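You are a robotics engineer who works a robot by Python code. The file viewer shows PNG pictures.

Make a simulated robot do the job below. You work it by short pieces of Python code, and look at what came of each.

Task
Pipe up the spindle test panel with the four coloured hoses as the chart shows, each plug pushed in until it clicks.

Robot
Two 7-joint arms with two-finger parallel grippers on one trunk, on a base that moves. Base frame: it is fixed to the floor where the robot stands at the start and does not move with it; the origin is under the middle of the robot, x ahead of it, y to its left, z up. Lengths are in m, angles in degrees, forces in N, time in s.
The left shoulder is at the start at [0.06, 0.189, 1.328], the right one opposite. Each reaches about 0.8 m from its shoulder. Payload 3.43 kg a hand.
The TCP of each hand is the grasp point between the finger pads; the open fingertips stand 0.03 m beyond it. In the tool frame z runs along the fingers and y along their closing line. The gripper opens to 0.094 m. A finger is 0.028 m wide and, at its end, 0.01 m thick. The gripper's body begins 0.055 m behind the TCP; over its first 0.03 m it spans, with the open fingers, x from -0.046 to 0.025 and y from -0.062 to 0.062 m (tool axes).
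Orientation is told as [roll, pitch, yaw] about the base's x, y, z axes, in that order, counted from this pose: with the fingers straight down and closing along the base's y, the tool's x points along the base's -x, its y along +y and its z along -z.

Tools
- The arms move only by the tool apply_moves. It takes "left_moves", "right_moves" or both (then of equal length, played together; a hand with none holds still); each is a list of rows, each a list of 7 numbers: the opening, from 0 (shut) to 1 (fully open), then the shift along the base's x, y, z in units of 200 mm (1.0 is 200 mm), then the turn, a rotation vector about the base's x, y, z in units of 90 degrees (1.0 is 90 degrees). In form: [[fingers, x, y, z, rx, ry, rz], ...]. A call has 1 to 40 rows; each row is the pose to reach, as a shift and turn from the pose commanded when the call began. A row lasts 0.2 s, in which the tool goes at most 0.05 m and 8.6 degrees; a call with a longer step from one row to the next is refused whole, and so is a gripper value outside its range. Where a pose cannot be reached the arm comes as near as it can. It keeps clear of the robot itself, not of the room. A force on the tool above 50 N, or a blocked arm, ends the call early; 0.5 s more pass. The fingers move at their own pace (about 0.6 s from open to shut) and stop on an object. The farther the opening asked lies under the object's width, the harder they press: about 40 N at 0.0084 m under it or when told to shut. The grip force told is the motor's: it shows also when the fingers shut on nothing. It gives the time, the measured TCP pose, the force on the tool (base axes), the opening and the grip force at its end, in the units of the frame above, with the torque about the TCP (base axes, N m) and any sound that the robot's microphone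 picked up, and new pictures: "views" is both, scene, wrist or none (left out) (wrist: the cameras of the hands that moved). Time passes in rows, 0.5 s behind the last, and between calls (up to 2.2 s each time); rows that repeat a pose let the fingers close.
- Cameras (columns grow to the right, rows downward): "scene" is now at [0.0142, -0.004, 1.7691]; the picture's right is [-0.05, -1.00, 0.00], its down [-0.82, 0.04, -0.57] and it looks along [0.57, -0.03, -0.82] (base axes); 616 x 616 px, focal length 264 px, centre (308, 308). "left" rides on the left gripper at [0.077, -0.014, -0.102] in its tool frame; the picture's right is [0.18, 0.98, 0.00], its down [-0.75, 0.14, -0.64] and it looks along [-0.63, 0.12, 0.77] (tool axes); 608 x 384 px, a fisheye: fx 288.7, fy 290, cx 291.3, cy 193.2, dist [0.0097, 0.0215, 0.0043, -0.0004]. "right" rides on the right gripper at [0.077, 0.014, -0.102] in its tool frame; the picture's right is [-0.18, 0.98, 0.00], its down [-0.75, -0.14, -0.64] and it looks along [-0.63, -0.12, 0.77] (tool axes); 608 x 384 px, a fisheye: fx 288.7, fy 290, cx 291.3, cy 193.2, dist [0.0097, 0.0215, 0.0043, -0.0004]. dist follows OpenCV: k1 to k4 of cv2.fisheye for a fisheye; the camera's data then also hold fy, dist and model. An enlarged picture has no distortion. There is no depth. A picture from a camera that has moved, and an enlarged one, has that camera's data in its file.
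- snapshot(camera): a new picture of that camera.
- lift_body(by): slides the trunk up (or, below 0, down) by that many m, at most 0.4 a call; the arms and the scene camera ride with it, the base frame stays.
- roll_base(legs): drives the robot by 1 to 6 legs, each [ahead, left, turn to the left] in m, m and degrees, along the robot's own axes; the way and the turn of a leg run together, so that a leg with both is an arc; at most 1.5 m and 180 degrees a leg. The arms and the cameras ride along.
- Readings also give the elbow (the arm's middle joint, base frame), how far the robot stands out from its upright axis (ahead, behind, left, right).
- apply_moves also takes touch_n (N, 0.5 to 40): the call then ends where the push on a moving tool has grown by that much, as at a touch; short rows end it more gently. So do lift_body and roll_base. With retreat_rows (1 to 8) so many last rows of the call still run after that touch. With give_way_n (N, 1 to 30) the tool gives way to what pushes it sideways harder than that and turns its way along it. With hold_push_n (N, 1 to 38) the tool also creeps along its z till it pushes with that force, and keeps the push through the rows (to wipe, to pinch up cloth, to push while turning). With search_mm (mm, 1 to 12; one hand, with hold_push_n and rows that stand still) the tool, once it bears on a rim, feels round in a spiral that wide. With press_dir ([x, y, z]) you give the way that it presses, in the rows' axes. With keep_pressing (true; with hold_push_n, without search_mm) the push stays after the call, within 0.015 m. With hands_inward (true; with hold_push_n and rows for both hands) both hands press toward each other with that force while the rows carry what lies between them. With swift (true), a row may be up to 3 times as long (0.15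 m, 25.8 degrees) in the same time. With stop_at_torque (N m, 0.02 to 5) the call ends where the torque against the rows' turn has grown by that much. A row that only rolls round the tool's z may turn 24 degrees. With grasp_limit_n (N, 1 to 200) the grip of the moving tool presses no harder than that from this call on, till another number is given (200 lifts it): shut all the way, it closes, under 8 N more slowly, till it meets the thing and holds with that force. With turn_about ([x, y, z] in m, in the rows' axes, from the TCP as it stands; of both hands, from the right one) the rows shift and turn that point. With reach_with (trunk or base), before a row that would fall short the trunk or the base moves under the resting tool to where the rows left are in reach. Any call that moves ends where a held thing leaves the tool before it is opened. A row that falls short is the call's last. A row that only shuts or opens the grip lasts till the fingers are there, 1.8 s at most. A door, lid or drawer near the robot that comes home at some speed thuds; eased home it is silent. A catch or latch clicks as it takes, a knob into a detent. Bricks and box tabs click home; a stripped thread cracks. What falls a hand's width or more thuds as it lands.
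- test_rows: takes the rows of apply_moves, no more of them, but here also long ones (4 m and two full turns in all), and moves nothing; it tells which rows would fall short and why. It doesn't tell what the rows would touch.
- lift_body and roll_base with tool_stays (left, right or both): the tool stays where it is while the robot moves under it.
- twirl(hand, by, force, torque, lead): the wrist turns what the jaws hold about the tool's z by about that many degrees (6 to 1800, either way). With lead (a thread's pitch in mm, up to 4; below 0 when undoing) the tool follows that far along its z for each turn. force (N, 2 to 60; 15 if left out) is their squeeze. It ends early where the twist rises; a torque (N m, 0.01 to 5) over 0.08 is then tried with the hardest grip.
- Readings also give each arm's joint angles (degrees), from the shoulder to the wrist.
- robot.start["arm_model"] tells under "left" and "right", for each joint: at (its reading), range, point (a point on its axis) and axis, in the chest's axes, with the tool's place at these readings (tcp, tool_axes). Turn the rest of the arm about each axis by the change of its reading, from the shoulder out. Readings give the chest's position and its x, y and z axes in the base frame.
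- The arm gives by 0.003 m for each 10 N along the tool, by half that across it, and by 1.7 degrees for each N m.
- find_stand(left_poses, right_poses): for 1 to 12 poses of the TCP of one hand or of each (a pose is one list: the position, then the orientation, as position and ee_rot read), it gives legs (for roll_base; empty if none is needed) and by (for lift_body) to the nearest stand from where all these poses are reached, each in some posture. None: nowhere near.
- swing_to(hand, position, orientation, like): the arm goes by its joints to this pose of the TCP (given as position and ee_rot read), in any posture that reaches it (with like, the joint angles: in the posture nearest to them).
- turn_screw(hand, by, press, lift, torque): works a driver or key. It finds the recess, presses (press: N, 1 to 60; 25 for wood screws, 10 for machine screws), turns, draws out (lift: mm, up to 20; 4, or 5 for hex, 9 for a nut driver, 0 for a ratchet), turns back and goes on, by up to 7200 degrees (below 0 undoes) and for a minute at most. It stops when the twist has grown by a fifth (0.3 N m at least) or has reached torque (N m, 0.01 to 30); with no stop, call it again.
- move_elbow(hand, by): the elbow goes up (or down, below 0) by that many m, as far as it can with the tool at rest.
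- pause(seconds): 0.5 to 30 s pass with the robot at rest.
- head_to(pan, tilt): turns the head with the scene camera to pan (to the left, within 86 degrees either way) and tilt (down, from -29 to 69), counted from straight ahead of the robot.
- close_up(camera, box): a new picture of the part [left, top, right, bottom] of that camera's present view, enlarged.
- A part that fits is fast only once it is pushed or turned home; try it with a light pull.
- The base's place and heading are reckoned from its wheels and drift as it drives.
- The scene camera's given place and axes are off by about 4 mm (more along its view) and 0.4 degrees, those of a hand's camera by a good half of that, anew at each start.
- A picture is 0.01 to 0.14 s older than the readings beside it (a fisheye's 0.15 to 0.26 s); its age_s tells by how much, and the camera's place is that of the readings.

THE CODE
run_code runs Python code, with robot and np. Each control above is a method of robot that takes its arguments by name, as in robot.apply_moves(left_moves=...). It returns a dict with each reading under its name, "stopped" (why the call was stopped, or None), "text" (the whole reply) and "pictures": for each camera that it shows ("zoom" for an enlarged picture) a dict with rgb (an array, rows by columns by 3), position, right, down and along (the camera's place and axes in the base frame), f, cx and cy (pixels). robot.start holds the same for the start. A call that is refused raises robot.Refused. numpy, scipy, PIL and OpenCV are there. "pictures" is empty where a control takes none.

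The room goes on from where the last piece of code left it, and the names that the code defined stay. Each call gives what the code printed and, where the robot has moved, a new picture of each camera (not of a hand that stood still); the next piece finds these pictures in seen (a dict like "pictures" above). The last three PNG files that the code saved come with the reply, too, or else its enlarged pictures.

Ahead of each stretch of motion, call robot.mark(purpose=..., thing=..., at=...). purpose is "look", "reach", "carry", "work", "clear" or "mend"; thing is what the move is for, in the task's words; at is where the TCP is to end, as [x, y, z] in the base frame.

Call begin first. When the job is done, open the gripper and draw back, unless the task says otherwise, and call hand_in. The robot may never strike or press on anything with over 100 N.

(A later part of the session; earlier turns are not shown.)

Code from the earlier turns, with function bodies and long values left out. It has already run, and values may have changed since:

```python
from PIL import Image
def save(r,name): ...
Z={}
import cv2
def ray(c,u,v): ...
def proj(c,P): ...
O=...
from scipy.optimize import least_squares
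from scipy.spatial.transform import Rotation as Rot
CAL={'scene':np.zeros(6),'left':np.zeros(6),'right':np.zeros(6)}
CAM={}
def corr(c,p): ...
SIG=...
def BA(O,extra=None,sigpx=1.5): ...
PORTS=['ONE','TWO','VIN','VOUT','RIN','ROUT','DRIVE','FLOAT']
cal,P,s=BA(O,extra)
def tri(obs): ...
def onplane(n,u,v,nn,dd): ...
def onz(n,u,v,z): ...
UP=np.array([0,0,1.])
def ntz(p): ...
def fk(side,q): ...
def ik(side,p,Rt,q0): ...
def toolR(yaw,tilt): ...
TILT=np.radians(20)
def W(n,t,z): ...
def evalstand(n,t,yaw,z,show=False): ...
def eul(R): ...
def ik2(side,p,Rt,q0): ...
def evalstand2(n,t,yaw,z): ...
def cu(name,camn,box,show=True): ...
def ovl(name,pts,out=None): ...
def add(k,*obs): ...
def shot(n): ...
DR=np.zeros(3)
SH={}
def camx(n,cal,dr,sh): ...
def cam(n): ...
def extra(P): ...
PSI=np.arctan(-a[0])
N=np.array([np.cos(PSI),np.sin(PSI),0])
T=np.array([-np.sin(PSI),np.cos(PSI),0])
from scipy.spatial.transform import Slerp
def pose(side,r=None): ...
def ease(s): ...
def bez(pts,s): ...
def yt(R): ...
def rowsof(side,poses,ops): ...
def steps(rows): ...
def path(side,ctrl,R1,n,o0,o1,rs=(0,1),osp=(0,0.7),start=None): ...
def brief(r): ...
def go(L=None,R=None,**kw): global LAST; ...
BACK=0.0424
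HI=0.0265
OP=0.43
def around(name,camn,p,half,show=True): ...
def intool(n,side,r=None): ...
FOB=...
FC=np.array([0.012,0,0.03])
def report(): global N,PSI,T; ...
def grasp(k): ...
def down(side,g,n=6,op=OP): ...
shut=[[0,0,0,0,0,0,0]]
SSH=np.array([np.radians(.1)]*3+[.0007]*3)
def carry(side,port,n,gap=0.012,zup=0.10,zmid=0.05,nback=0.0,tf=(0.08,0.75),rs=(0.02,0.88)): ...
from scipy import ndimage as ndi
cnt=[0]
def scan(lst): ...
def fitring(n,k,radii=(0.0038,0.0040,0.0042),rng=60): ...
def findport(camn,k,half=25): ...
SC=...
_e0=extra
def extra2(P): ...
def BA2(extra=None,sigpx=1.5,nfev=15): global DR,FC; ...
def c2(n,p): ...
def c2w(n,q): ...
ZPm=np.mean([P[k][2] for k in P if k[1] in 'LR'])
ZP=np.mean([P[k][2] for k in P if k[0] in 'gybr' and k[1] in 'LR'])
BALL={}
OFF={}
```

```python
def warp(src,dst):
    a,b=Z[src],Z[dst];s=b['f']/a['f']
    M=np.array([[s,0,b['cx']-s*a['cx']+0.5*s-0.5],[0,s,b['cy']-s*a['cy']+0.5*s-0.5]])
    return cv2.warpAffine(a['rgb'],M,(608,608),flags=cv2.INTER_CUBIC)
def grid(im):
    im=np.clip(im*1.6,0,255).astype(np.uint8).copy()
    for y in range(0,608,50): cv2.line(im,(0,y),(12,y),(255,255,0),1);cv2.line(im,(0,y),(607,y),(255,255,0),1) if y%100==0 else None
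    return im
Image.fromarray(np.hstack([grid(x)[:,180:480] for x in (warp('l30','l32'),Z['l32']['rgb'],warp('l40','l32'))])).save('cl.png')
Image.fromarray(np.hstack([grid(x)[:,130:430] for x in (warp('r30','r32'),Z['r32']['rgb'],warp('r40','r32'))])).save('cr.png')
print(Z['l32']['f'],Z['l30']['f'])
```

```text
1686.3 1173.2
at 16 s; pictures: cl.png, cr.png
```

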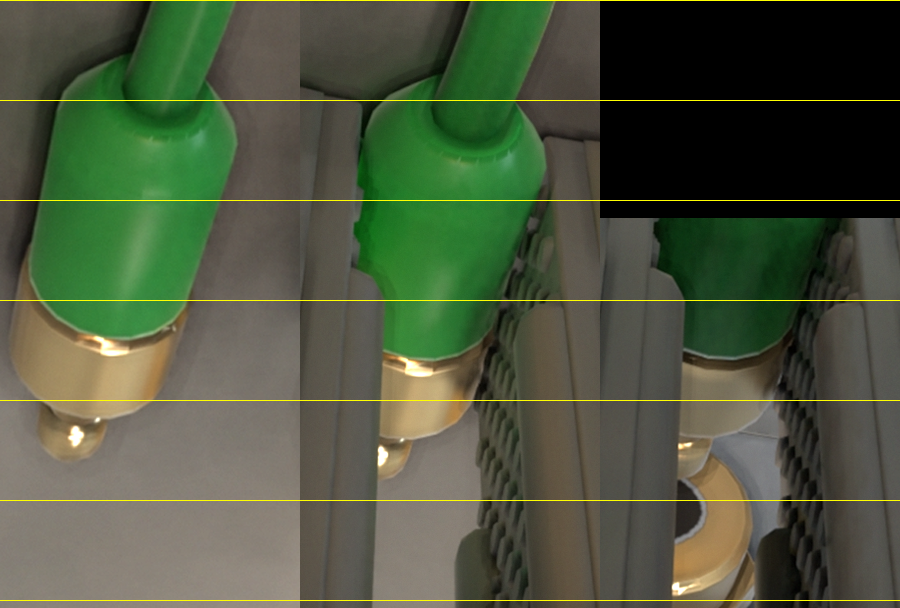

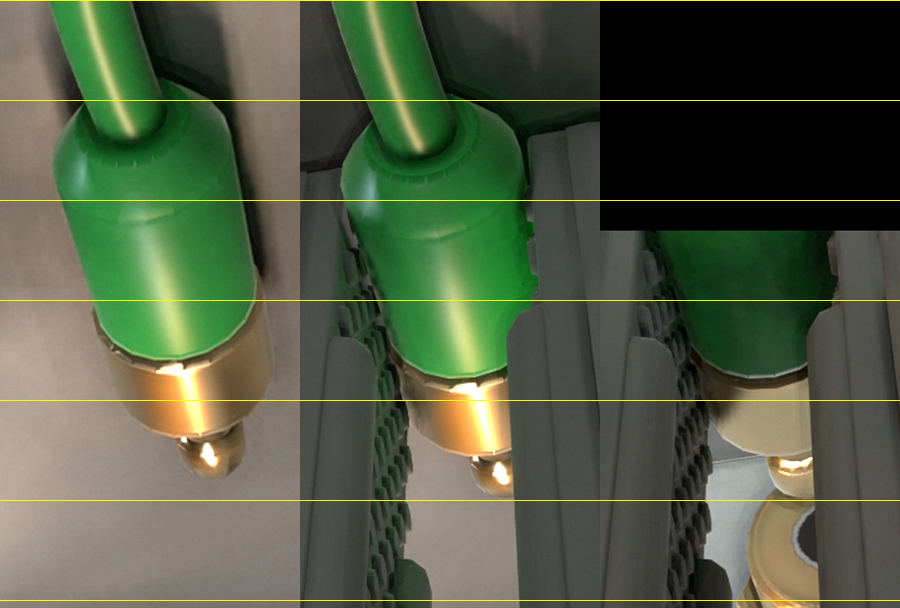

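```python
for side,n1,n2,uv,port,lift in (('left','l32','l40',(259,443),'TWO',0.0022),('right','r32','r40',(333,464),'RIN',0.0021)):
    b=onz(n1,*uv,ZP+lift);q=c2(n1,b);w=c2w(n2,q);BALL[side]=q;OFF[side]=ntz(P[port]-w)
    print(port,'ball in cam',q,'at grasp',ntz(b),'port-ball',OFF[side])
def slide(side,off,depth,n=5,R1=None,op=0):
    # off: port minus ball centre (n,t,z); depth: how far the ball centre goes past the port's face
    p0,Ra=pose(side);R1=Ra if R1 is None else R1
    lev=Ra.T@(0.039*N-0.0243*UP);b0=p0+Ra@lev
    sl=Slerp([0,1],Rot.from_matrix([Ra,R1]));poses=[]
    for i in range(1,n+1):
        s=i/n;k=min(1,s*2.5);R=sl(k).as_matrix()
        poses.append((b0+W((off[0]+depth)*s,off[1]*k,off[2]*k)-R@lev,R))
    return rowsof(side,poses,[op]*n)
RI=toolR(PSI,np.radians(19.8))
robot.mark(purpose='work',thing='green plugs into SUPPLY TWO and REGULATOR IN',at=[float(v) for v in P['TWO']-N*0.0265+UP*0.0243])
n0={s:ntz(pose(s)[0]) for s in ('left','right')}
go(slide('left',OFF['left'],0.003,R1=RI),slide('right',OFF['right'],0.003,R1=RI),touch_n=5)
for s in n0: print(s,ntz(pose(s)[0])-n0[s])
around('l41','left',P['TWO'],40);around('r41','right',P['RIN'],40)
```

```text
TWO ball in cam [-0.0054 -0.0096  0.1741] at grasp [0.5879 0.1513 0.8697] port-ball [ 0.0187  0.0008 -0.0033]
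RIN ball in cam [ 0.0074 -0.0076  0.1759] at grasp [ 0.5883 -0.4248  0.8696] port-ball [ 0.0175  0.0013 -0.0012]
left ntz [0.6595 0.1294 0.9604] rot [0.3, -19.8, 8.7] F [-0.1  1.6  0.7] tq [0.06, -0.04, 0.07] op 0.0144 39.5 q [3.7, 34.6, 8.8, 103.6, 4.0, 13.0, -7.2]
right ntz [ 0.6561 -0.1572  0.962 ] rot [0.3, -20.0, 9.0] F [-0.1 -0.1 -0.9] tq [0.0, 0.04, 0.0] op 0.0141 39.9 q [-16.3, 36.2, 8.5, 100.1, -18.1, 16.5, 32.4]
t 18.2 stopped stopped in row 5 (left hand): the force on the tool changed by as much as was asked; the commanded pose now lies on the row's line, as far along as the tool got {"left joints allow a turn about the tool's z of": [160.0, -180.0], "right joints allow a turn about the tool's z of": [140.0, -200.0], 'robot x, y, heading': [0.1375, -0.0645, 8.8], 'chest position': [0.1412, -0.0649, 1.1393], 'stopped in row 5 (left hand)': "the force on the tool changed by as much as was asked; the commanded pose now lies on the row's line, as far along as the tool got"}
left [ 0.0184  0.0006 -0.0038]
right [ 0.0159  0.0012 -0.0004]
at 18 s; pictures: scene, right, left, l41.png, r41.png
```

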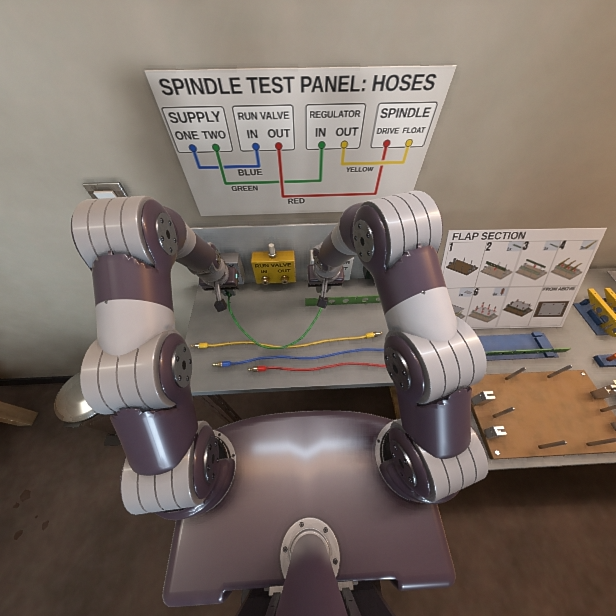

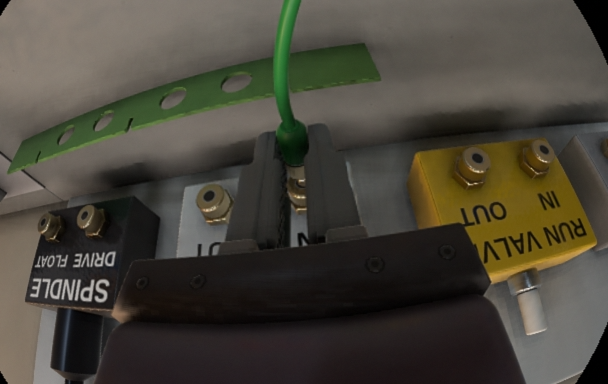

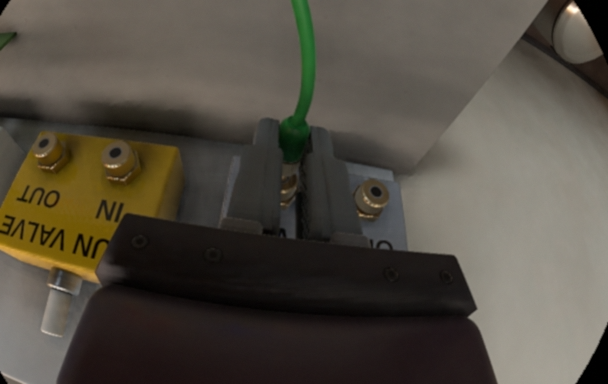

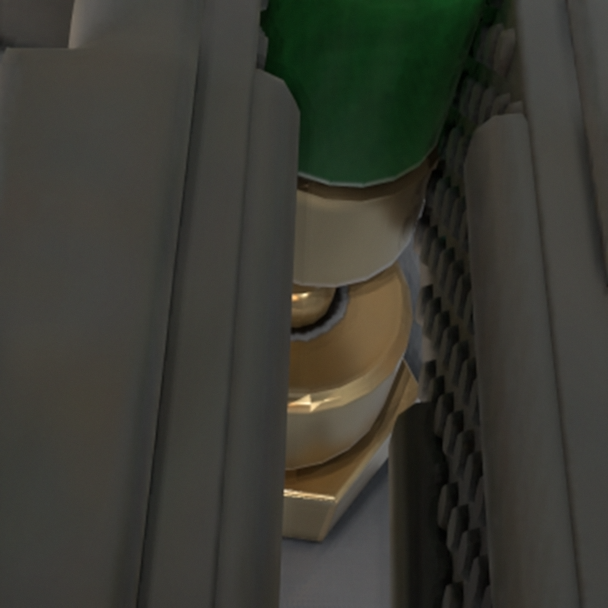

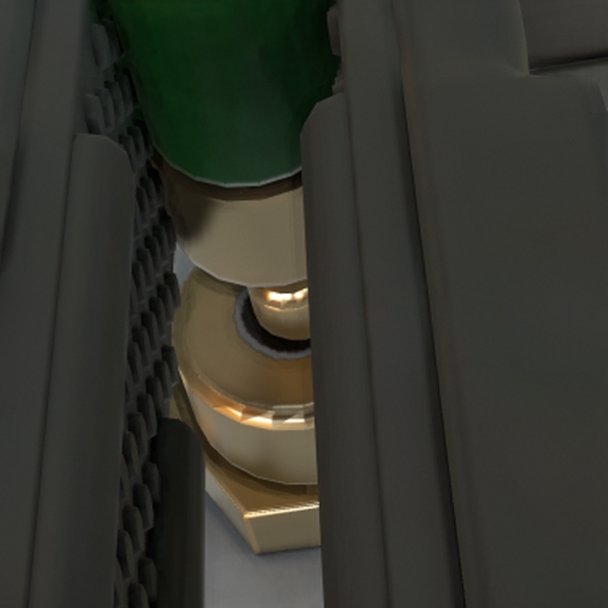

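```python
def resect(side,SC):
    obs=[(f[0],k,f[1][1],f[1][2]) for (c,k),f in SC.items() if c==side and f[1][0]>35]
    s0=shot(obs[0][0])
    def f(x):
        r=[x/SSH]
        for n,k,u,v in obs:
            c=camx(n,CAL,DR,{s0:x});r.append((proj(c,P[k])-[u,v])/2.0)
        return np.concatenate(r)
    s=least_squares(f,np.zeros(6),x_scale=0.001,loss='soft_l1');SH[s0]=s.x
    print(side,'resect',len(obs),np.degrees(s.x[:3]).round(2),(s.x[3:]*1000).round(1),'res px',(s.fun[6:]*2).round(1))
    return obs[0][0]
SC=scan([('left',k) for k in ('ONE','VIN','VOUT')]+[('right',k) for k in ('VIN','VOUT','ROUT','DRIVE','FLOAT')])
for side,port,nz in (('left','TWO','l41'),('right','RIN','r41')):
    n=resect(side,SC);w=c2w(n,BALL[side]);OFF[side]=ntz(P[port]-w);print(port,OFF[side],proj(cam(nz),w),proj(cam(nz),P[port]))
```

```text
left ONE lp21 [ 59.0097 283.892  286.9974   0.0042] off [-15. -18.]
left VIN lp22 [ 48.1166 293.8567 294.336    0.0042] off [-29. -22.]
left VOUT lp23 [ 43.0085 306.5644 306.3674   0.0042] off [-25. -16.]
right VIN rp24 [ 41.4358 250.8361 319.0862   0.0042] off [-17.  -2.]
right VOUT rp25 [ 51.5001 264.1404 313.0074   0.0042] off [-18.  -2.]
right ROUT rp26 [ 51.4864 303.7024 304.9099   0.0042] off [-7. -1.]
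right DRIVE rp27 [ 59.6484 322.072  288.26     0.0042] off [-3.  0.]
right FLOAT rp28 [ 52.3585 333.9492 291.1701   0.0042] off [-1.  0.]
left resect 3 [-0.05  0.05  0.01] [1.3 1.3 0.7] res px [-0.1  0.2  0.5  0.4 -0.1 -0.2]
TWO [-0.0003 -0.0004 -0.0001] [292.7991 293.5015] [288.4863 289.8591]
right resect 5 [-0.    0.05  0.06] [ 0.6  0.1 -0.7] res px [ 0.5  0.5 -0.1 -0.   0.1 -0.2  0.2 -0.2 -0.3  0.2]
RIN [ 0.0019 -0.0005 -0.0001] [296.2787 297.0041] [293.6409 308.5912]
at 18 s; pictures: scan.png
```

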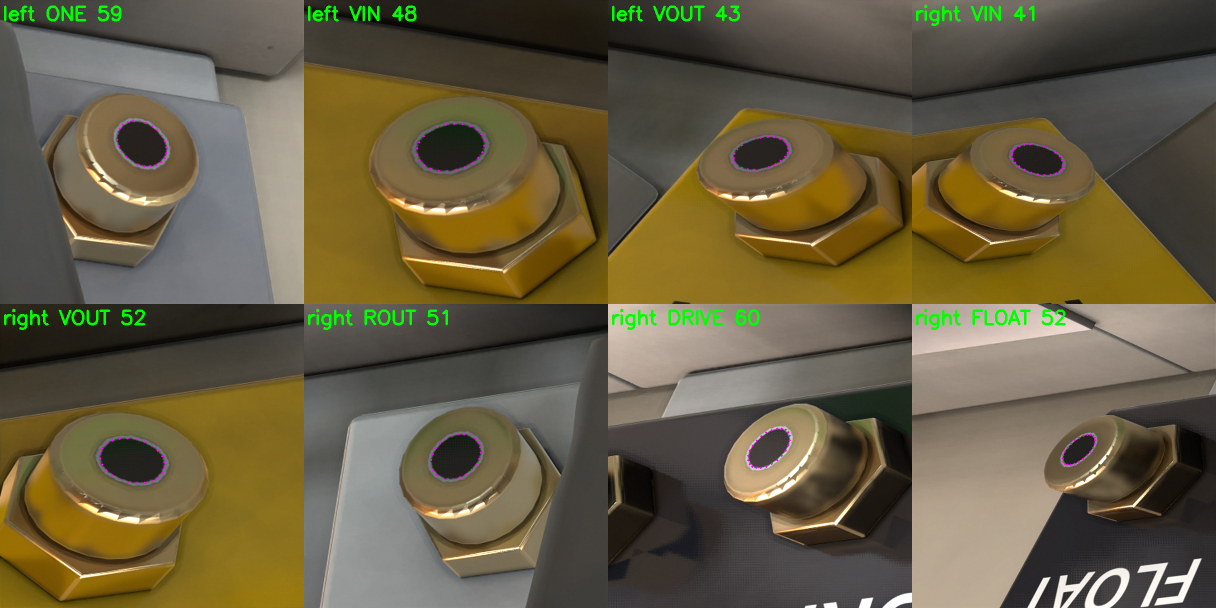

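```python
n0={s:ntz(pose(s)[0]) for s in ('left','right')}
r=go(slide('left',OFF['left'],0.018,n=6),None,touch_n=28)
print(ntz(pose('left')[0])-n0['left']);print(r['text'])
around('l42','left',P['TWO']-N*0.01,40)
```

```text
left ntz [0.6685 0.1292 0.9611] rot [0.3, -18.9, 9.0] F [-17.1   3.4   3.1] tq [0.03, 0.35, 0.13] op 0.0144 40.2 q [3.5, 37.1, 7.6, 99.9, 2.4, 16.5, -5.3]
right ntz [ 0.6553 -0.1563  0.9636] rot [0.3, -20.1, 9.2] F [-0.  -0.1 -1.1] tq [-0.02, -0.02, -0.03] op 0.0141 39.3 q [-16.2, 36.5, 8.5, 99.9, -17.8, 16.5, 32.0]
t 19.7 stopped None {"left joints allow a turn about the tool's z of": [170.0, -180.0], 'robot x, y, heading': [0.1373, -0.0645, 8.8], 'chest position': [0.1373, -0.0661, 1.1405]}
[ 0.009  -0.0002  0.0007]
time_s: 19.7
left_position: [0.6413, 0.2287, 0.9611]
left_ee_rot: [0.3, -18.9, 9.0]
left_ft_force: [-17.4, 0.8, 3.1]
left_ft_torque: [0.03, 0.35, 0.13]
left_opening: 0.0144
left_finger_force: 40.2
left_joint angles: [3.5, 37.1, 7.6, 99.9, 2.4, 16.5, -5.3]
left_elbow: [0.3945, 0.1788, 1.3552]
right_position: [0.6714, -0.0556, 0.9636]
right_ee_rot: [0.3, -20.1, 9.2]
right_ft_force: [0.0, -0.1, -1.1]
right_ft_torque: [-0.02, -0.02, -0.03]
right_opening: 0.0141
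right_finger_force: 39.3
right_joint angles: [-16.2, 36.5, 8.5, 99.9, -17.8, 16.5, 32.0]
right_elbow: [0.4328, -0.1467, 1.3567]
left joints allow a turn about the tool's z of: [170.0, -180.0]
trunk travel left (down, up): [-0.712, 0.278]
robot x, y, heading: [0.1373, -0.0645, 8.8]
stands out: [0.566, 0.244, 0.265, 0.269]
chest position: [0.1373, -0.0661, 1.1405]
chest axes: [[0.9886, 0.1507, 0.0007], [-0.1507, 0.9886, -0.0007], [-0.0008, 0.0006, 1.0]]
head pan, tilt: [-3.1, 55.0]
at 20 s; pictures: scene, left, l42.png
```

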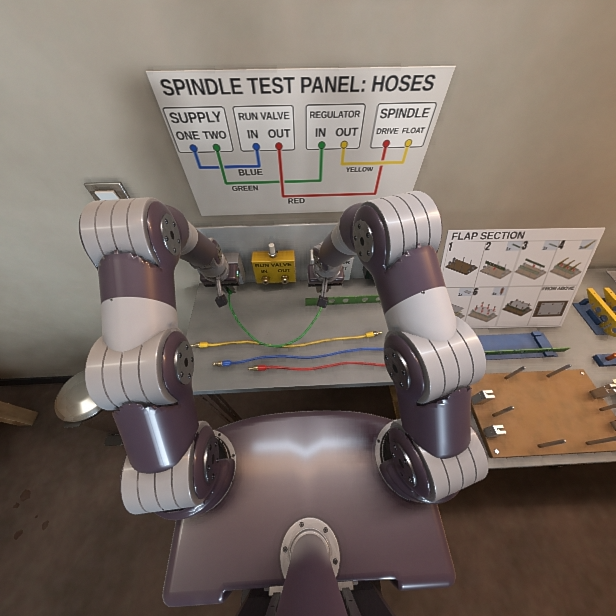

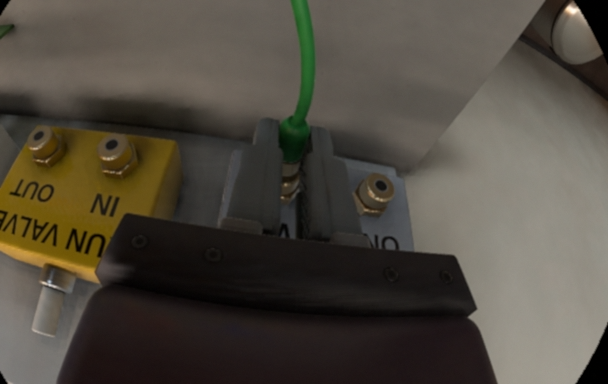

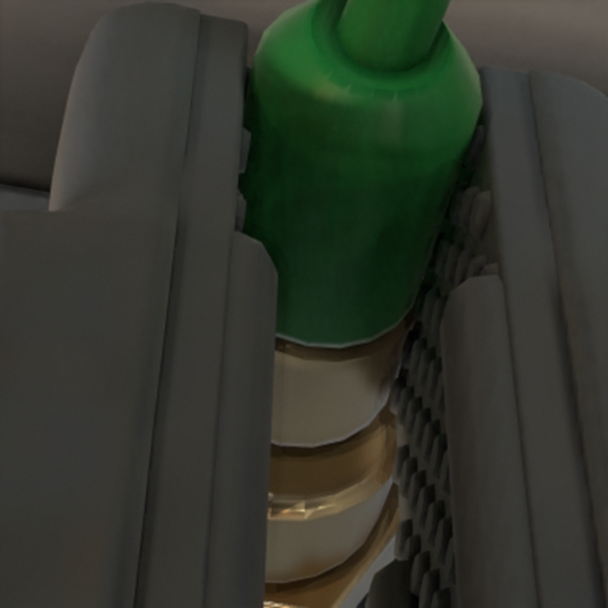

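```python
def rel(d,n,op=0): return [[op]+list(map(float,np.array(d)*(i+1)/n/0.2))+[0,0,0] for i in range(n)]
r=go(rel(N*0.009,4),None,touch_n=20)
print(ntz(pose('left')[0])-n0['left'])
around('l43','left',P['TWO']-N*0.01,40)
```

```text
left ntz [0.6729 0.1288 0.961 ] rot [0.3, -18.7, 8.9] F [-26.5   3.4   5.3] tq [0.03, 0.33, 0.1] op 0.0144 40.3 q [3.4, 38.3, 7.2, 98.2, 2.1, 17.9, -5.0]
right ntz [ 0.6537 -0.1584  0.9637] rot [0.3, -20.2, 9.2] F [-0.2 -0.1 -1.3] tq [0.02, 0.04, -0.02] op 0.0141 40.1 q [-16.2, 36.5, 8.5, 99.9, -17.8, 16.5, 32.0]
t 20.9 stopped None {"left joints allow a turn about the tool's z of": [170.0, -180.0], 'robot x, y, heading': [0.1374, -0.0645, 8.8], 'chest position': [0.1364, -0.0654, 1.1406], 'heard': 'snap'}
[ 0.0134 -0.0006  0.0006]
at 21 s; pictures: scene, left, l43.png
```

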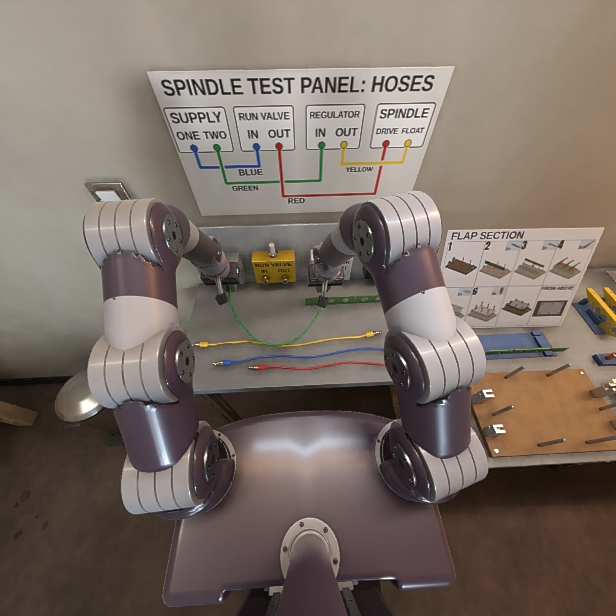

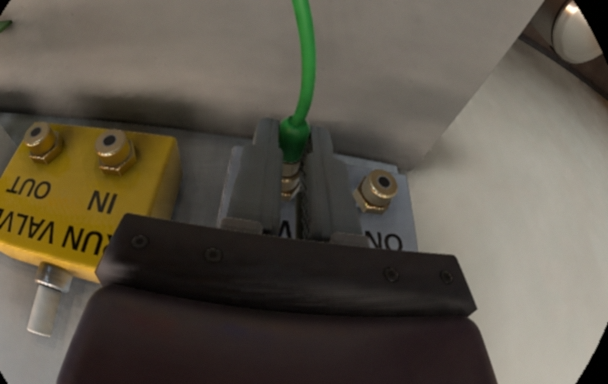

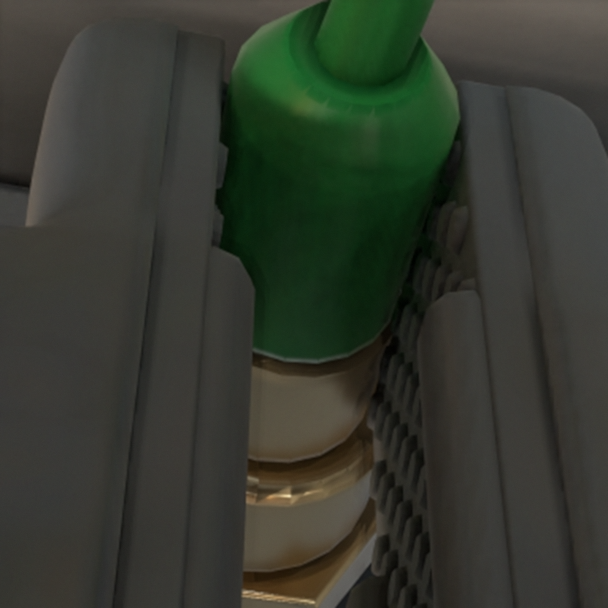

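```python
r=go(rel(-N*0.011,4)+[rel(-N*0.011,4)[-1]]*3,slide('right',OFF['right'],0.027,n=7),touch_n=34)
for s in n0: print(s,ntz(pose(s)[0])-n0[s])
around('r43','right',P['RIN']-N*0.01,40)
```

```text
left ntz [0.6725 0.1288 0.961 ] rot [0.4, -19.9, 8.9] F [ 3.4  4.6 -3.2] tq [0.08, 0.11, 0.11] op 0.0144 39.9 q [3.4, 37.4, 7.9, 99.4, 2.5, 15.5, -5.4]
right ntz [ 0.6741 -0.1565  0.9623] rot [-0.2, -18.1, 8.9] F [-30.4  -2.2   1.4] tq [-0.11, 0.46, -0.07] op 0.0141 40.3 q [-15.4, 40.9, 6.0, 93.9, -12.4, 22.4, 25.9]
t 22.6 stopped None {"left joints allow a turn about the tool's z of": [170.0, -180.0], "right joints allow a turn about the tool's z of": [140.0, -200.0], 'robot x, y, heading': [0.1373, -0.0646, 8.7], 'chest position': [0.1362, -0.0657, 1.1417], 'heard': 'snap'}
left [ 0.013  -0.0006  0.0006]
right [0.018  0.0007 0.0003]
at 23 s; pictures: scene, right, r43.png
```

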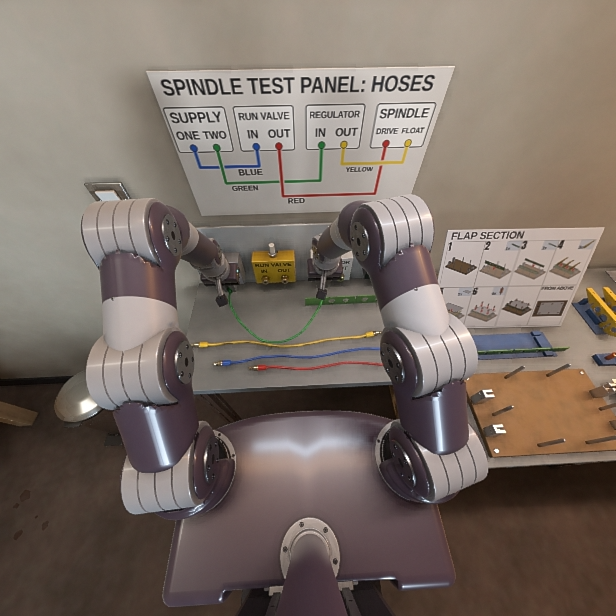

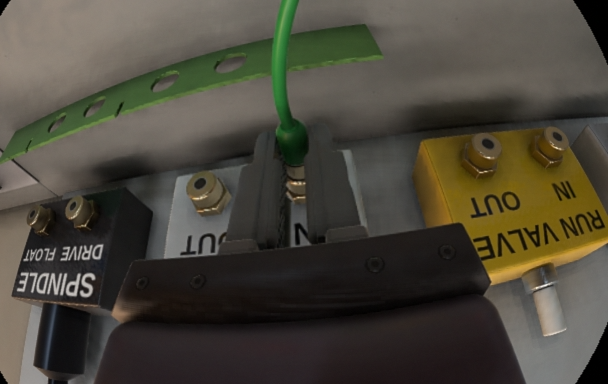

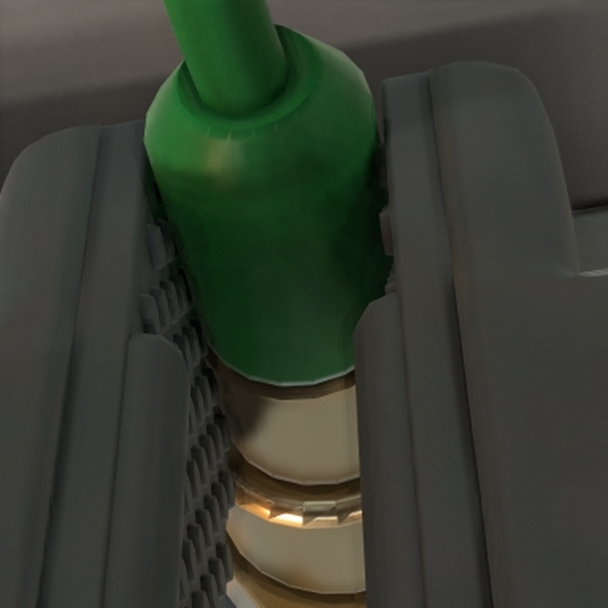

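```python
robot.mark(purpose='work',thing='light pull on the green plugs',at=[float(v) for v in pose('left')[0]])
r=go(rel(-N*0.0065,3),rel(-N*0.0165,3))
for s in n0: print(s,ntz(pose(s)[0])-n0[s])
cu('s44','scene',[180,230,400,400])
```

```text
left ntz [0.6724 0.1288 0.9608] rot [0.4, -20.1, 9.0] F [ 4.2  4.  -0.6] tq [0.1, -0.1, 0.15] op 0.0144 40.2 q [3.5, 35.9, 8.4, 101.3, 3.0, 14.0, -5.9]
right ntz [ 0.6735 -0.1576  0.9608] rot [0.1, -19.8, 8.9] F [ 2.4 -3.  -1.8] tq [-0.04, 0.01, -0.09] op 0.0141 40.4 q [-15.7, 38.4, 7.5, 96.8, -15.9, 18.7, 29.8]
t 23.5 stopped None {"left joints allow a turn about the tool's z of": [170.0, -180.0], "right joints allow a turn about the tool's z of": [140.0, -200.0], 'robot x, y, heading': [0.138, -0.0645, 8.8], 'chest position': [0.143, -0.065, 1.1406]}
left [ 0.0128 -0.0006  0.0004]
right [ 0.0174 -0.0004 -0.0012]
at 24 s; pictures: scene, s44.png
```

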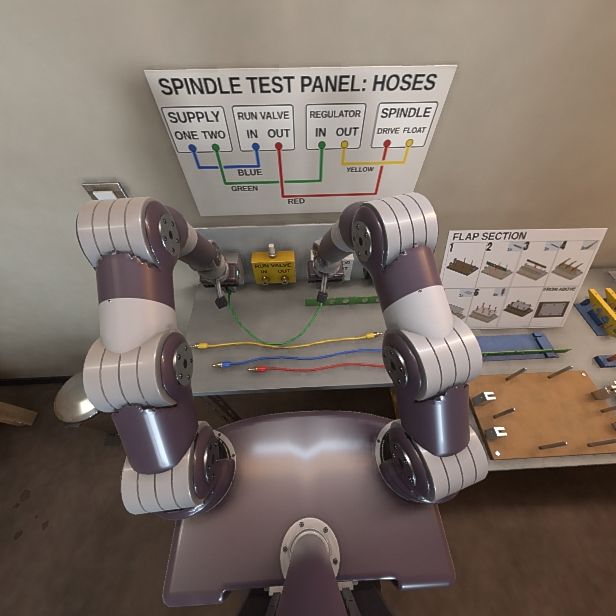

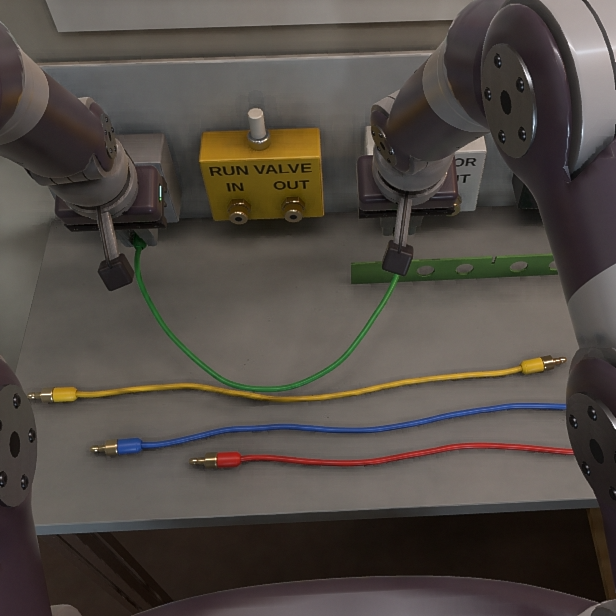

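```python
def sview(name,k,half=25):
    around(name,'scene',(P[k]+P[k+'b'])/2,half,False)
    im=Z[name]['rgb'].copy()
    for kk in (k,k+'b'):
        u,v=proj(cam(name),P[kk]);cv2.drawMarker(im,(int(u),int(v)),(255,0,255),cv2.MARKER_CROSS,14,1)
    ovl(name,{kk:P[kk] for kk in (k,k+'b')});return im
Image.fromarray(np.hstack([sview('s45','yL'),sview('s46','yR')])).save('sv.png')
```

```text
s45 {'yL': (196.0, 318.1), 'yLb': (414.0, 305.3)}
s46 {'yR': (408.1, 301.9), 'yRb': (198.5, 316.9)}
at 24 s; pictures: sv.png
```

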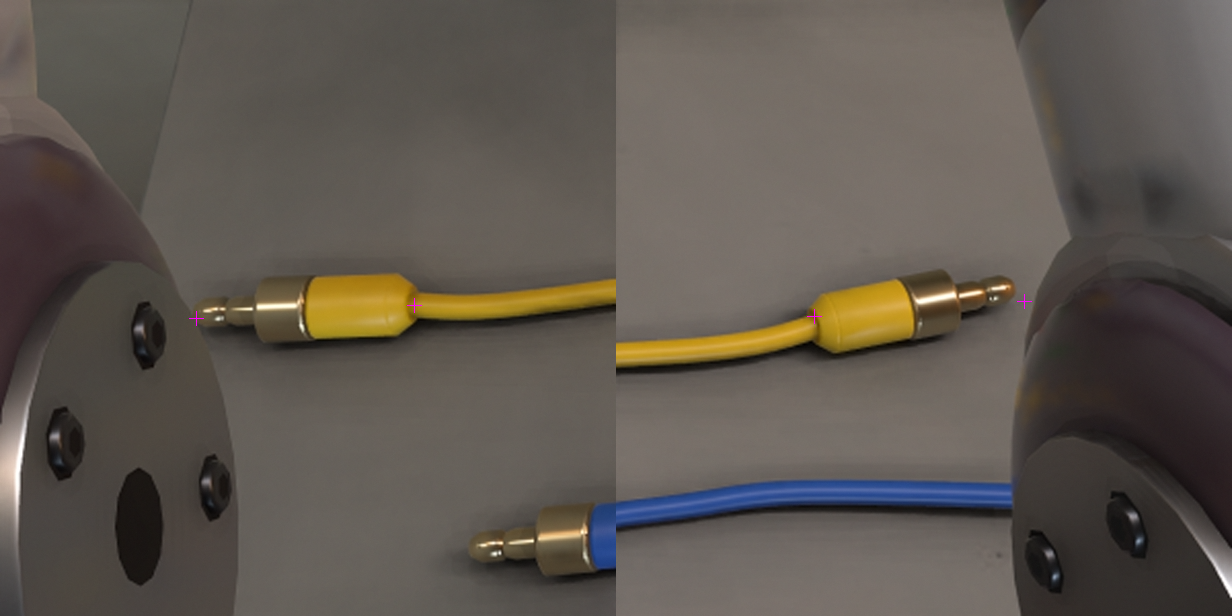

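```python
Q={k:P[k].copy() for k in P if k[0] in 'gybr' and k[1] in 'LR'}
Q['yL']=onz('s45',197,313,ZP);Q['yLb']=onz('s45',412,304,ZP);Q['yR']=onz('s46',400,287,ZP);Q['yRb']=onz('s46',196,328,ZP)
def grasp(k):
    d=Q[k]-Q[k+'b'];d[2]=0;d/=np.linalg.norm(d)
    return np.array([Q[k][0],Q[k][1],ZP])-d*BACK+UP*HI,toolR(np.arctan2(d[1],d[0]),TILT)
gl=grasp('yL');gr=grasp('yR');print(ntz(gl[0]),np.degrees(yt(gl[1])),ntz(gr[0]),np.degrees(yt(gr[1])))
def leave(side,g,n,op=OP,lag=0.003,up=0.07,hover=0.04):
    p0,Ra=pose(side);st=(p0-N*lag,Ra)
    poses,ops=path(side,[st[0]+UP*up-N*0.012,g[0]+UP*(hover+0.09),g[0]+UP*hover],g[1],n,op,op,rs=(0.1,0.95),start=st)
    poses=[st]+poses;ops=[op]+ops
    return rowsof(side,[(p+N*lag,R) for p,R in poses],ops)
Lr=leave('left',gl,17);Rr=leave('right',gr,17)
print(steps(Lr),steps(Rr));tr=robot.test_rows(left_moves=Lr,right_moves=Rr)['text'];print(tr)
assert 'every row' in tr
robot.mark(purpose='clear',thing='green hose plugs',at=[float(v) for v in pose('left')[0]])
go([[OP,0,0,0,0,0,0]],[[OP,0,0,0,0,0,0]])
Lr=leave('left',gl,17,lag=0)[1:];Rr=leave('right',gr,17,lag=0)[1:]
robot.mark(purpose='reach',thing='yellow hose, both plugs',at=[float(v) for v in gl[0]])
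go(Lr,Rr)
def hview(name,side,k,half=70):
    around(name,side,(Q[k]+Q[k+'b'])/2,half,False)
    im=np.clip(Z[name]['rgb']*1.4,0,255).astype(np.uint8)
    for kk in (k,k+'b'):
        u,v=proj(cam(name),Q[kk]);cv2.drawMarker(im,(int(u),int(v)),(255,0,255),cv2.MARKER_CROSS,14,1)
    ovl(name,{kk:Q[kk] for kk in (k,k+'b')});return im
Image.fromarray(np.hstack([hview('l50','left','yL'),hview('r50','right','yR')])).save('hv.png')
cu('s50','scene',[190,230,400,400])
```

```text
[0.5209 0.2044 0.894 ] [98.4655 20.    ] [ 0.5292 -0.2927  0.894 ] [-71.7249  20.    ]
(np.float64(0.0182), np.float64(7.9)) (np.float64(0.0215), np.float64(7.1))
every row is in reach
left ntz [0.6721 0.1287 0.9595] rot [0.4, -20.1, 9.0] F [-1.   0.5  0.8] tq [-0.02, 0.02, -0.01] op 0.0404 0.0 q [3.4, 36.3, 8.3, 100.7, 2.7, 14.3, -5.5]
right ntz [ 0.674  -0.159   0.9606] rot [0.3, -19.6, 8.8] F [0.3 0.4 0.2] tq [-0.01, 0.03, 0.01] op 0.0403 0.2 q [-15.5, 38.8, 7.3, 96.3, -15.1, 18.8, 28.7]
t 25.3 stopped None {"left joints allow a turn about the tool's z of": [160.0, -180.0], "right joints allow a turn about the tool's z of": [140.0, -200.0], 'robot x, y, heading': [0.1375, -0.0646, 8.7], 'chest position': [0.1412, -0.0644, 1.1403]}
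left ntz [0.5165 0.204  0.9334] rot [0.2, -19.3, 97.9] F [ 0.1 -0.3  1.2] tq [-0.02, 0.0, 0.0] op 0.0404 0.0 q [5.8, 17.8, 33.0, 106.6, -45.1, 27.8, 124.8]
right ntz [ 0.5245 -0.292   0.9345] rot [-0.2, -20.2, -71.4] F [-0.3  0.1  0.5] tq [0.0, -0.04, -0.02] op 0.0403 0.0 q [-9.2, 19.9, 29.5, 109.0, -45.4, 29.2, 130.9]
t 29.2 stopped None {"left joints allow a turn about the tool's z of": [300.0, -50.0], "right joints allow a turn about the tool's z of": [50.0, -310.0], 'robot x, y, heading': [0.1375, -0.0645, 8.8], 'chest position': [0.1403, -0.0659, 1.1401]}
l50 {'yL': (283.2, 440.1), 'yLb': (334.6, 193.6)}
r50 {'yR': (321.6, 445.3), 'yRb': (271.2, 193.2)}
at 29 s; pictures: scene, right, left, hv.png, s50.png
```

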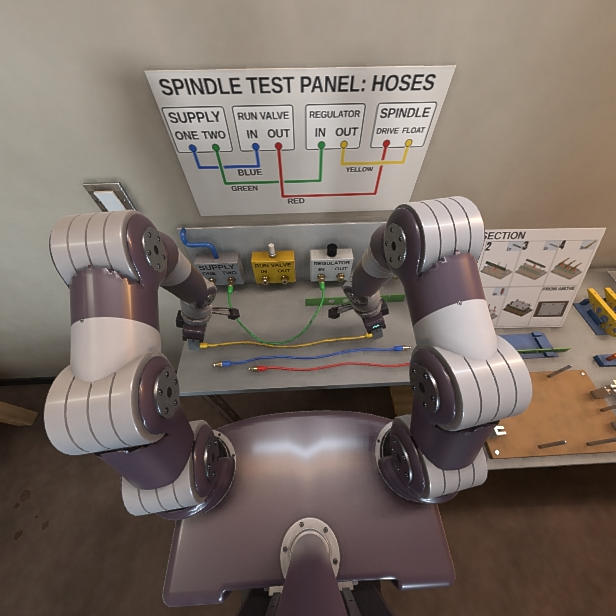

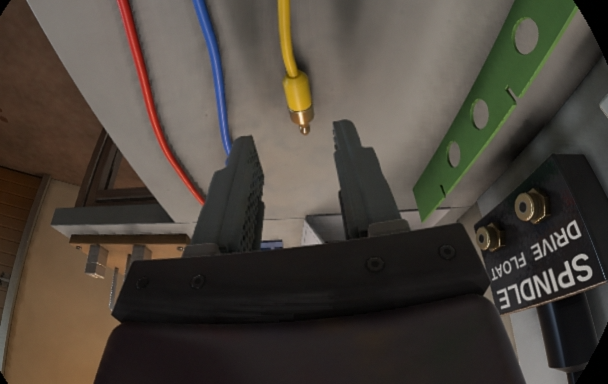

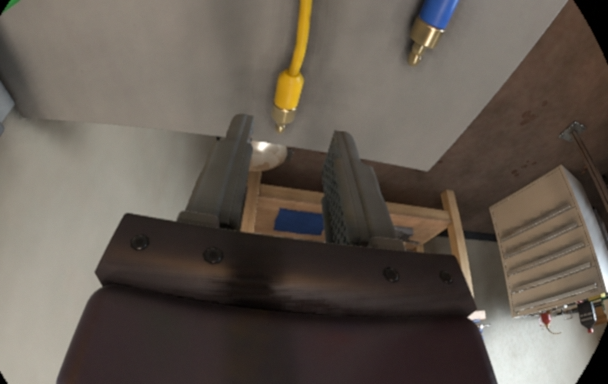

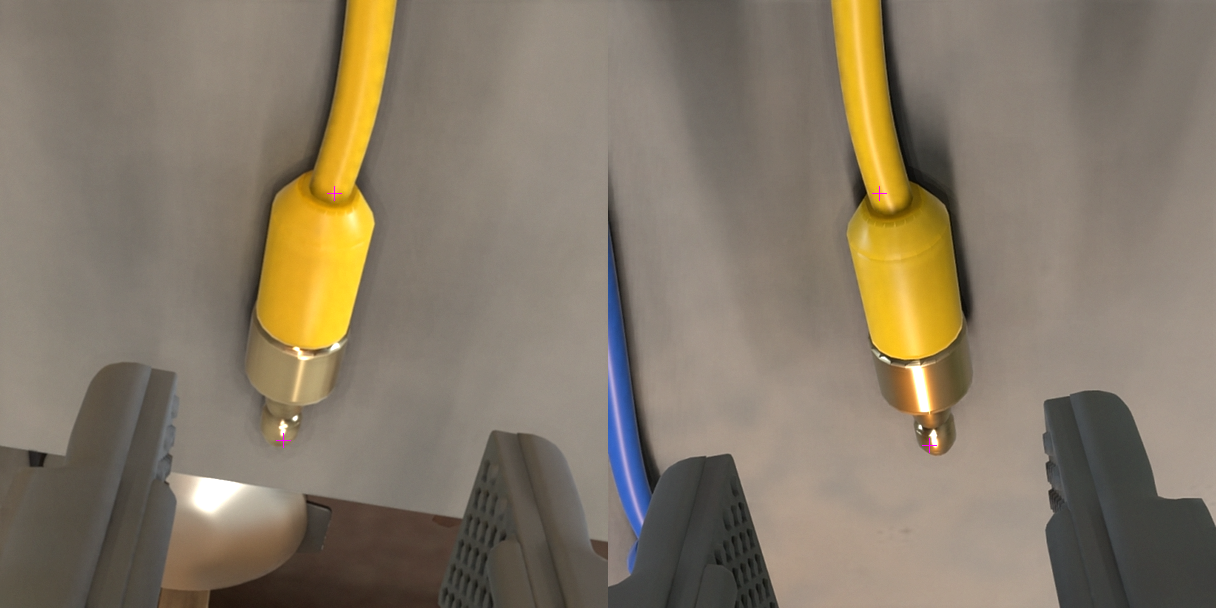

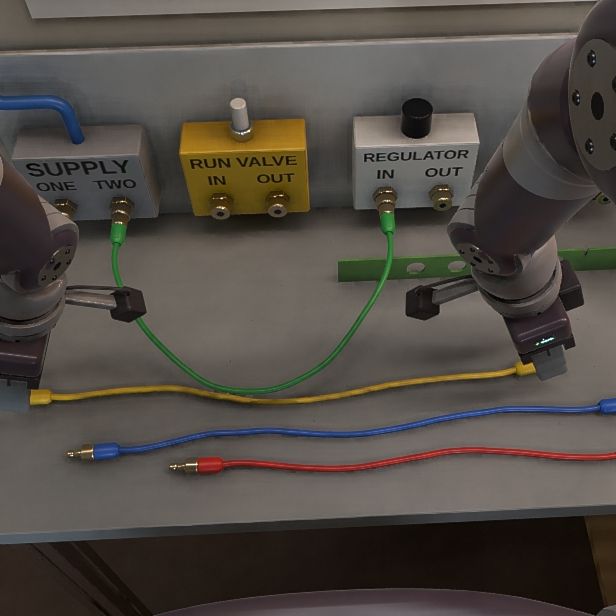

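```python
Q['yL']=onz('l50',281,437,ZP);Q['yLb']=onz('l50',334,192,ZP);Q['yR']=onz('r50',328,445,ZP);Q['yRb']=onz('r50',279,203,ZP)
gl=grasp('yL');gr=grasp('yR');print(ntz(gl[0]),np.degrees(yt(gl[1])),ntz(gr[0]),np.degrees(yt(gr[1])))
r=go(down('left',gl),down('right',gr),touch_n=6)
BOX={'left':[240,100,340,200],'right':[246,100,346,200]}
def held(tag):
    for s in BOX: cu(s[0]+tag,s,BOX[s],False)
def showheld(*tags):
    Image.fromarray(np.vstack([np.hstack([grid(Z[s+t]['rgb'])[:,150:450] for t in tags]) for s in 'lr'])).save('held.png')
held('51')
ok=all(np.linalg.norm(pose(s)[0]-g[0])<0.003 for s,g in (('left',gl),('right',gr)))
if ok and not r['stopped']:
    go(shut,shut);held('52');showheld('51','52')
```

```text
[0.5211 0.2037 0.894 ] [98.0377 20.    ] [ 0.5301 -0.2928  0.894 ] [-71.3466  20.    ]
left ntz [0.5206 0.2053 0.895 ] rot [-0.1, -20.2, 98.0] F [ 0.6 -0.7 -0.2] tq [-0.02, 0.02, 0.02] op 0.0404 0.0 q [5.2, 21.6, 39.4, 100.6, -53.2, 25.6, 134.0]
right ntz [ 0.531  -0.2932  0.8932] rot [-0.2, -20.2, -71.4] F [ 0.2 -0.7  0.8] tq [0.02, -0.02, 0.02] op 0.0403 0.1 q [-9.1, 24.9, 34.7, 103.2, -51.7, 26.3, 137.8]
t 31.3 stopped None {"left joints allow a turn about the tool's z of": [320.0, -60.0], "right joints allow a turn about the tool's z of": [50.0, -320.0], 'robot x, y, heading': [0.1375, -0.0645, 8.8], 'chest position': [0.1405, -0.0659, 1.1401]}
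left ntz [0.5212 0.2028 0.8957] rot [0.0, -20.2, 98.0] F [-0.3  0.9  0.3] tq [0.0, 0.01, 0.0] op 0.0142 39.4 q [5.1, 21.8, 39.2, 100.6, -52.8, 25.7, 133.7]
right ntz [ 0.5309 -0.2932  0.8934] rot [-0.1, -19.9, -71.3] F [-0.1 -0.1  0.3] tq [0.0, 0.02, 0.04] op 0.014 40.2 q [-8.8, 24.8, 34.4, 103.5, -51.1, 25.8, 137.1]
t 31.9 stopped None {"left joints allow a turn about the tool's z of": [320.0, -60.0], "right joints allow a turn about the tool's z of": [50.0, -320.0], 'robot x, y, heading': [0.1375, -0.0645, 8.8], 'chest position': [0.1405, -0.0659, 1.1401]}
at 32 s; pictures: scene, right, left, held.png
```

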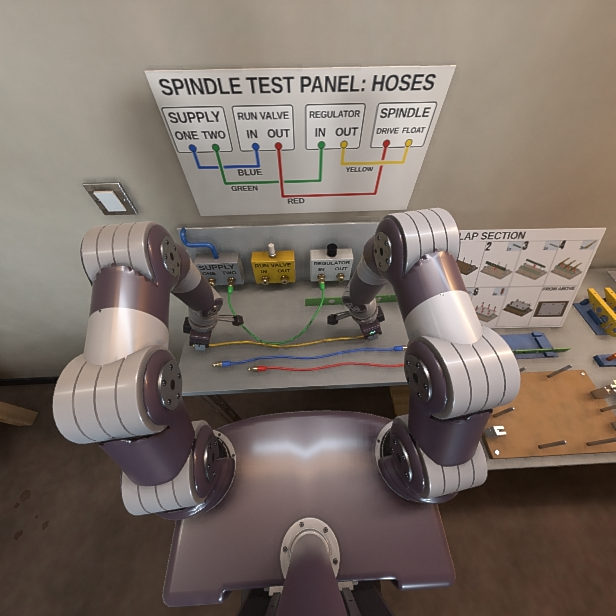

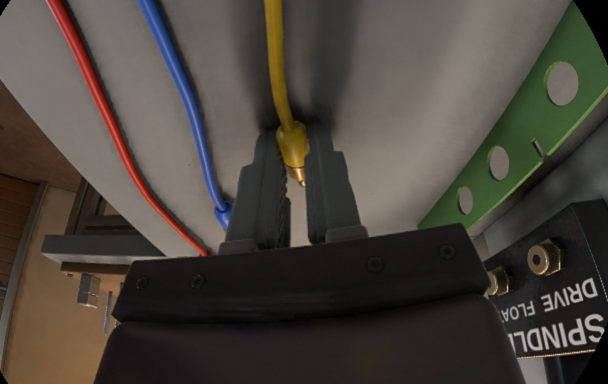

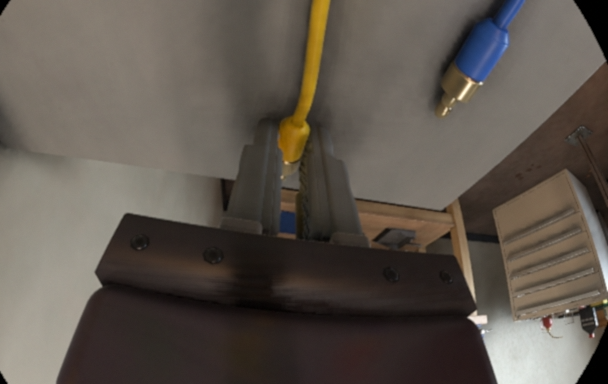

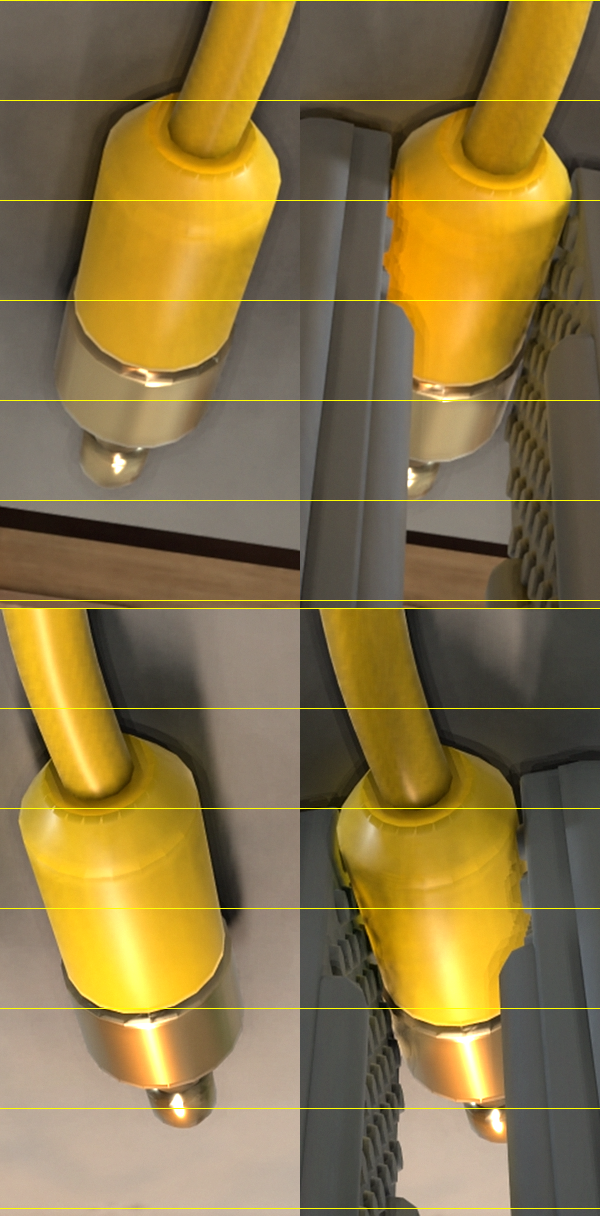

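```python
def setball(side,n1,uv,lift):
    b=onz(n1,*uv,ZP+lift);BALL[side]=c2(n1,b);print(side,'ball in cam',BALL[side])
setball('left','l52',(253,466),0.0015);setball('right','r52',(352,501),0.0018)
def endp(port): q=ntz(P[port]);return W(q[0]-0.0535,q[1],0.9605)
pl=path('left',[W(0.505,0.17,1.03),W(0.52,-0.10,1.10),endp('ROUT')-N*0.04+UP*0.015,endp('ROUT')],RI,20,0,0,rs=(0.02,0.85))
pr=path('right',[W(0.52,-0.293,1.02),W(0.53,-0.36,1.09),endp('FLOAT')-N*0.04+UP*0.015,endp('FLOAT')],RI,20,0,0,rs=(0.02,0.85))
Lr=rowsof('left',*pl);Rr=rowsof('right',*pr)
print(steps(Lr),steps(Rr));tr=robot.test_rows(left_moves=Lr,right_moves=Rr)['text'];print(tr)
assert 'every row' in tr
robot.mark(purpose='carry',thing='yellow hose to REGULATOR OUT and SPINDLE FLOAT',at=[float(v) for v in endp('ROUT')])
go(Lr,Rr)
held('53');showheld('52','53')
cu('s53','scene',[220,230,440,400])
SC=scan([('left',k) for k in ('VIN','VOUT','DRIVE','FLOAT')]+[('right',k) for k in ('DRIVE','ROUT','FLOAT')])
```

```text
left ball in cam [-0.0062 -0.0104  0.1753]
right ball in cam [ 0.008  -0.0068  0.1736]
(np.float64(0.0408), np.float64(6.9)) (np.float64(0.019), np.float64(6.1))
every row is in reach
left ntz [ 0.6433 -0.22    0.9592] rot [0.1, -19.7, 9.0] F [ 0.  -0.6 -0.5] tq [0.0, -0.02, 0.02] op 0.0141 39.9 q [-39.8, 48.4, 10.7, 71.1, -21.6, 36.4, 56.3]
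right ntz [ 0.6441 -0.4006  0.9622] rot [0.4, -20.0, 8.2] F [ 0.7  0.7 -0.3] tq [-0.01, 0.01, 0.0] op 0.0137 39.7 q [17.7, 35.4, 8.5, 103.1, 23.9, 15.0, -39.5]
t 37.0 stopped None {"left joints allow a turn about the tool's z of": [220.0, -110.0], "right joints allow a turn about the tool's z of": [210.0, -130.0], 'robot x, y, heading': [0.1375, -0.0645, 8.8], 'chest position': [0.1416, -0.0674, 1.1447]}
left VIN lp29 [ 37.8187 279.7646 293.7668   0.0042] off [1. 1.]
left VOUT lp30 [ 45.8366 289.4585 294.418    0.0042] off [5. 2.]
left DRIVE lp31 [ 60.     325.1442 319.1119   0.0042] off [3. 3.]
left FLOAT lp32 [ 47.1797 328.973  320.6095   0.0042] off [-2.  2.]
right DRIVE rp33 [ 60.     313.8039 318.2476   0.0042] off [20. 11.]
right ROUT rp34 [ 50.4378 294.041  320.3702   0.0042] off [21.  5.]
right FLOAT rp35 [ 17.1509 311.7516 321.1472   0.0038] off [12. 13.]
at 37 s; pictures: scene, right, left, held.png, s53.png, scan.png
```

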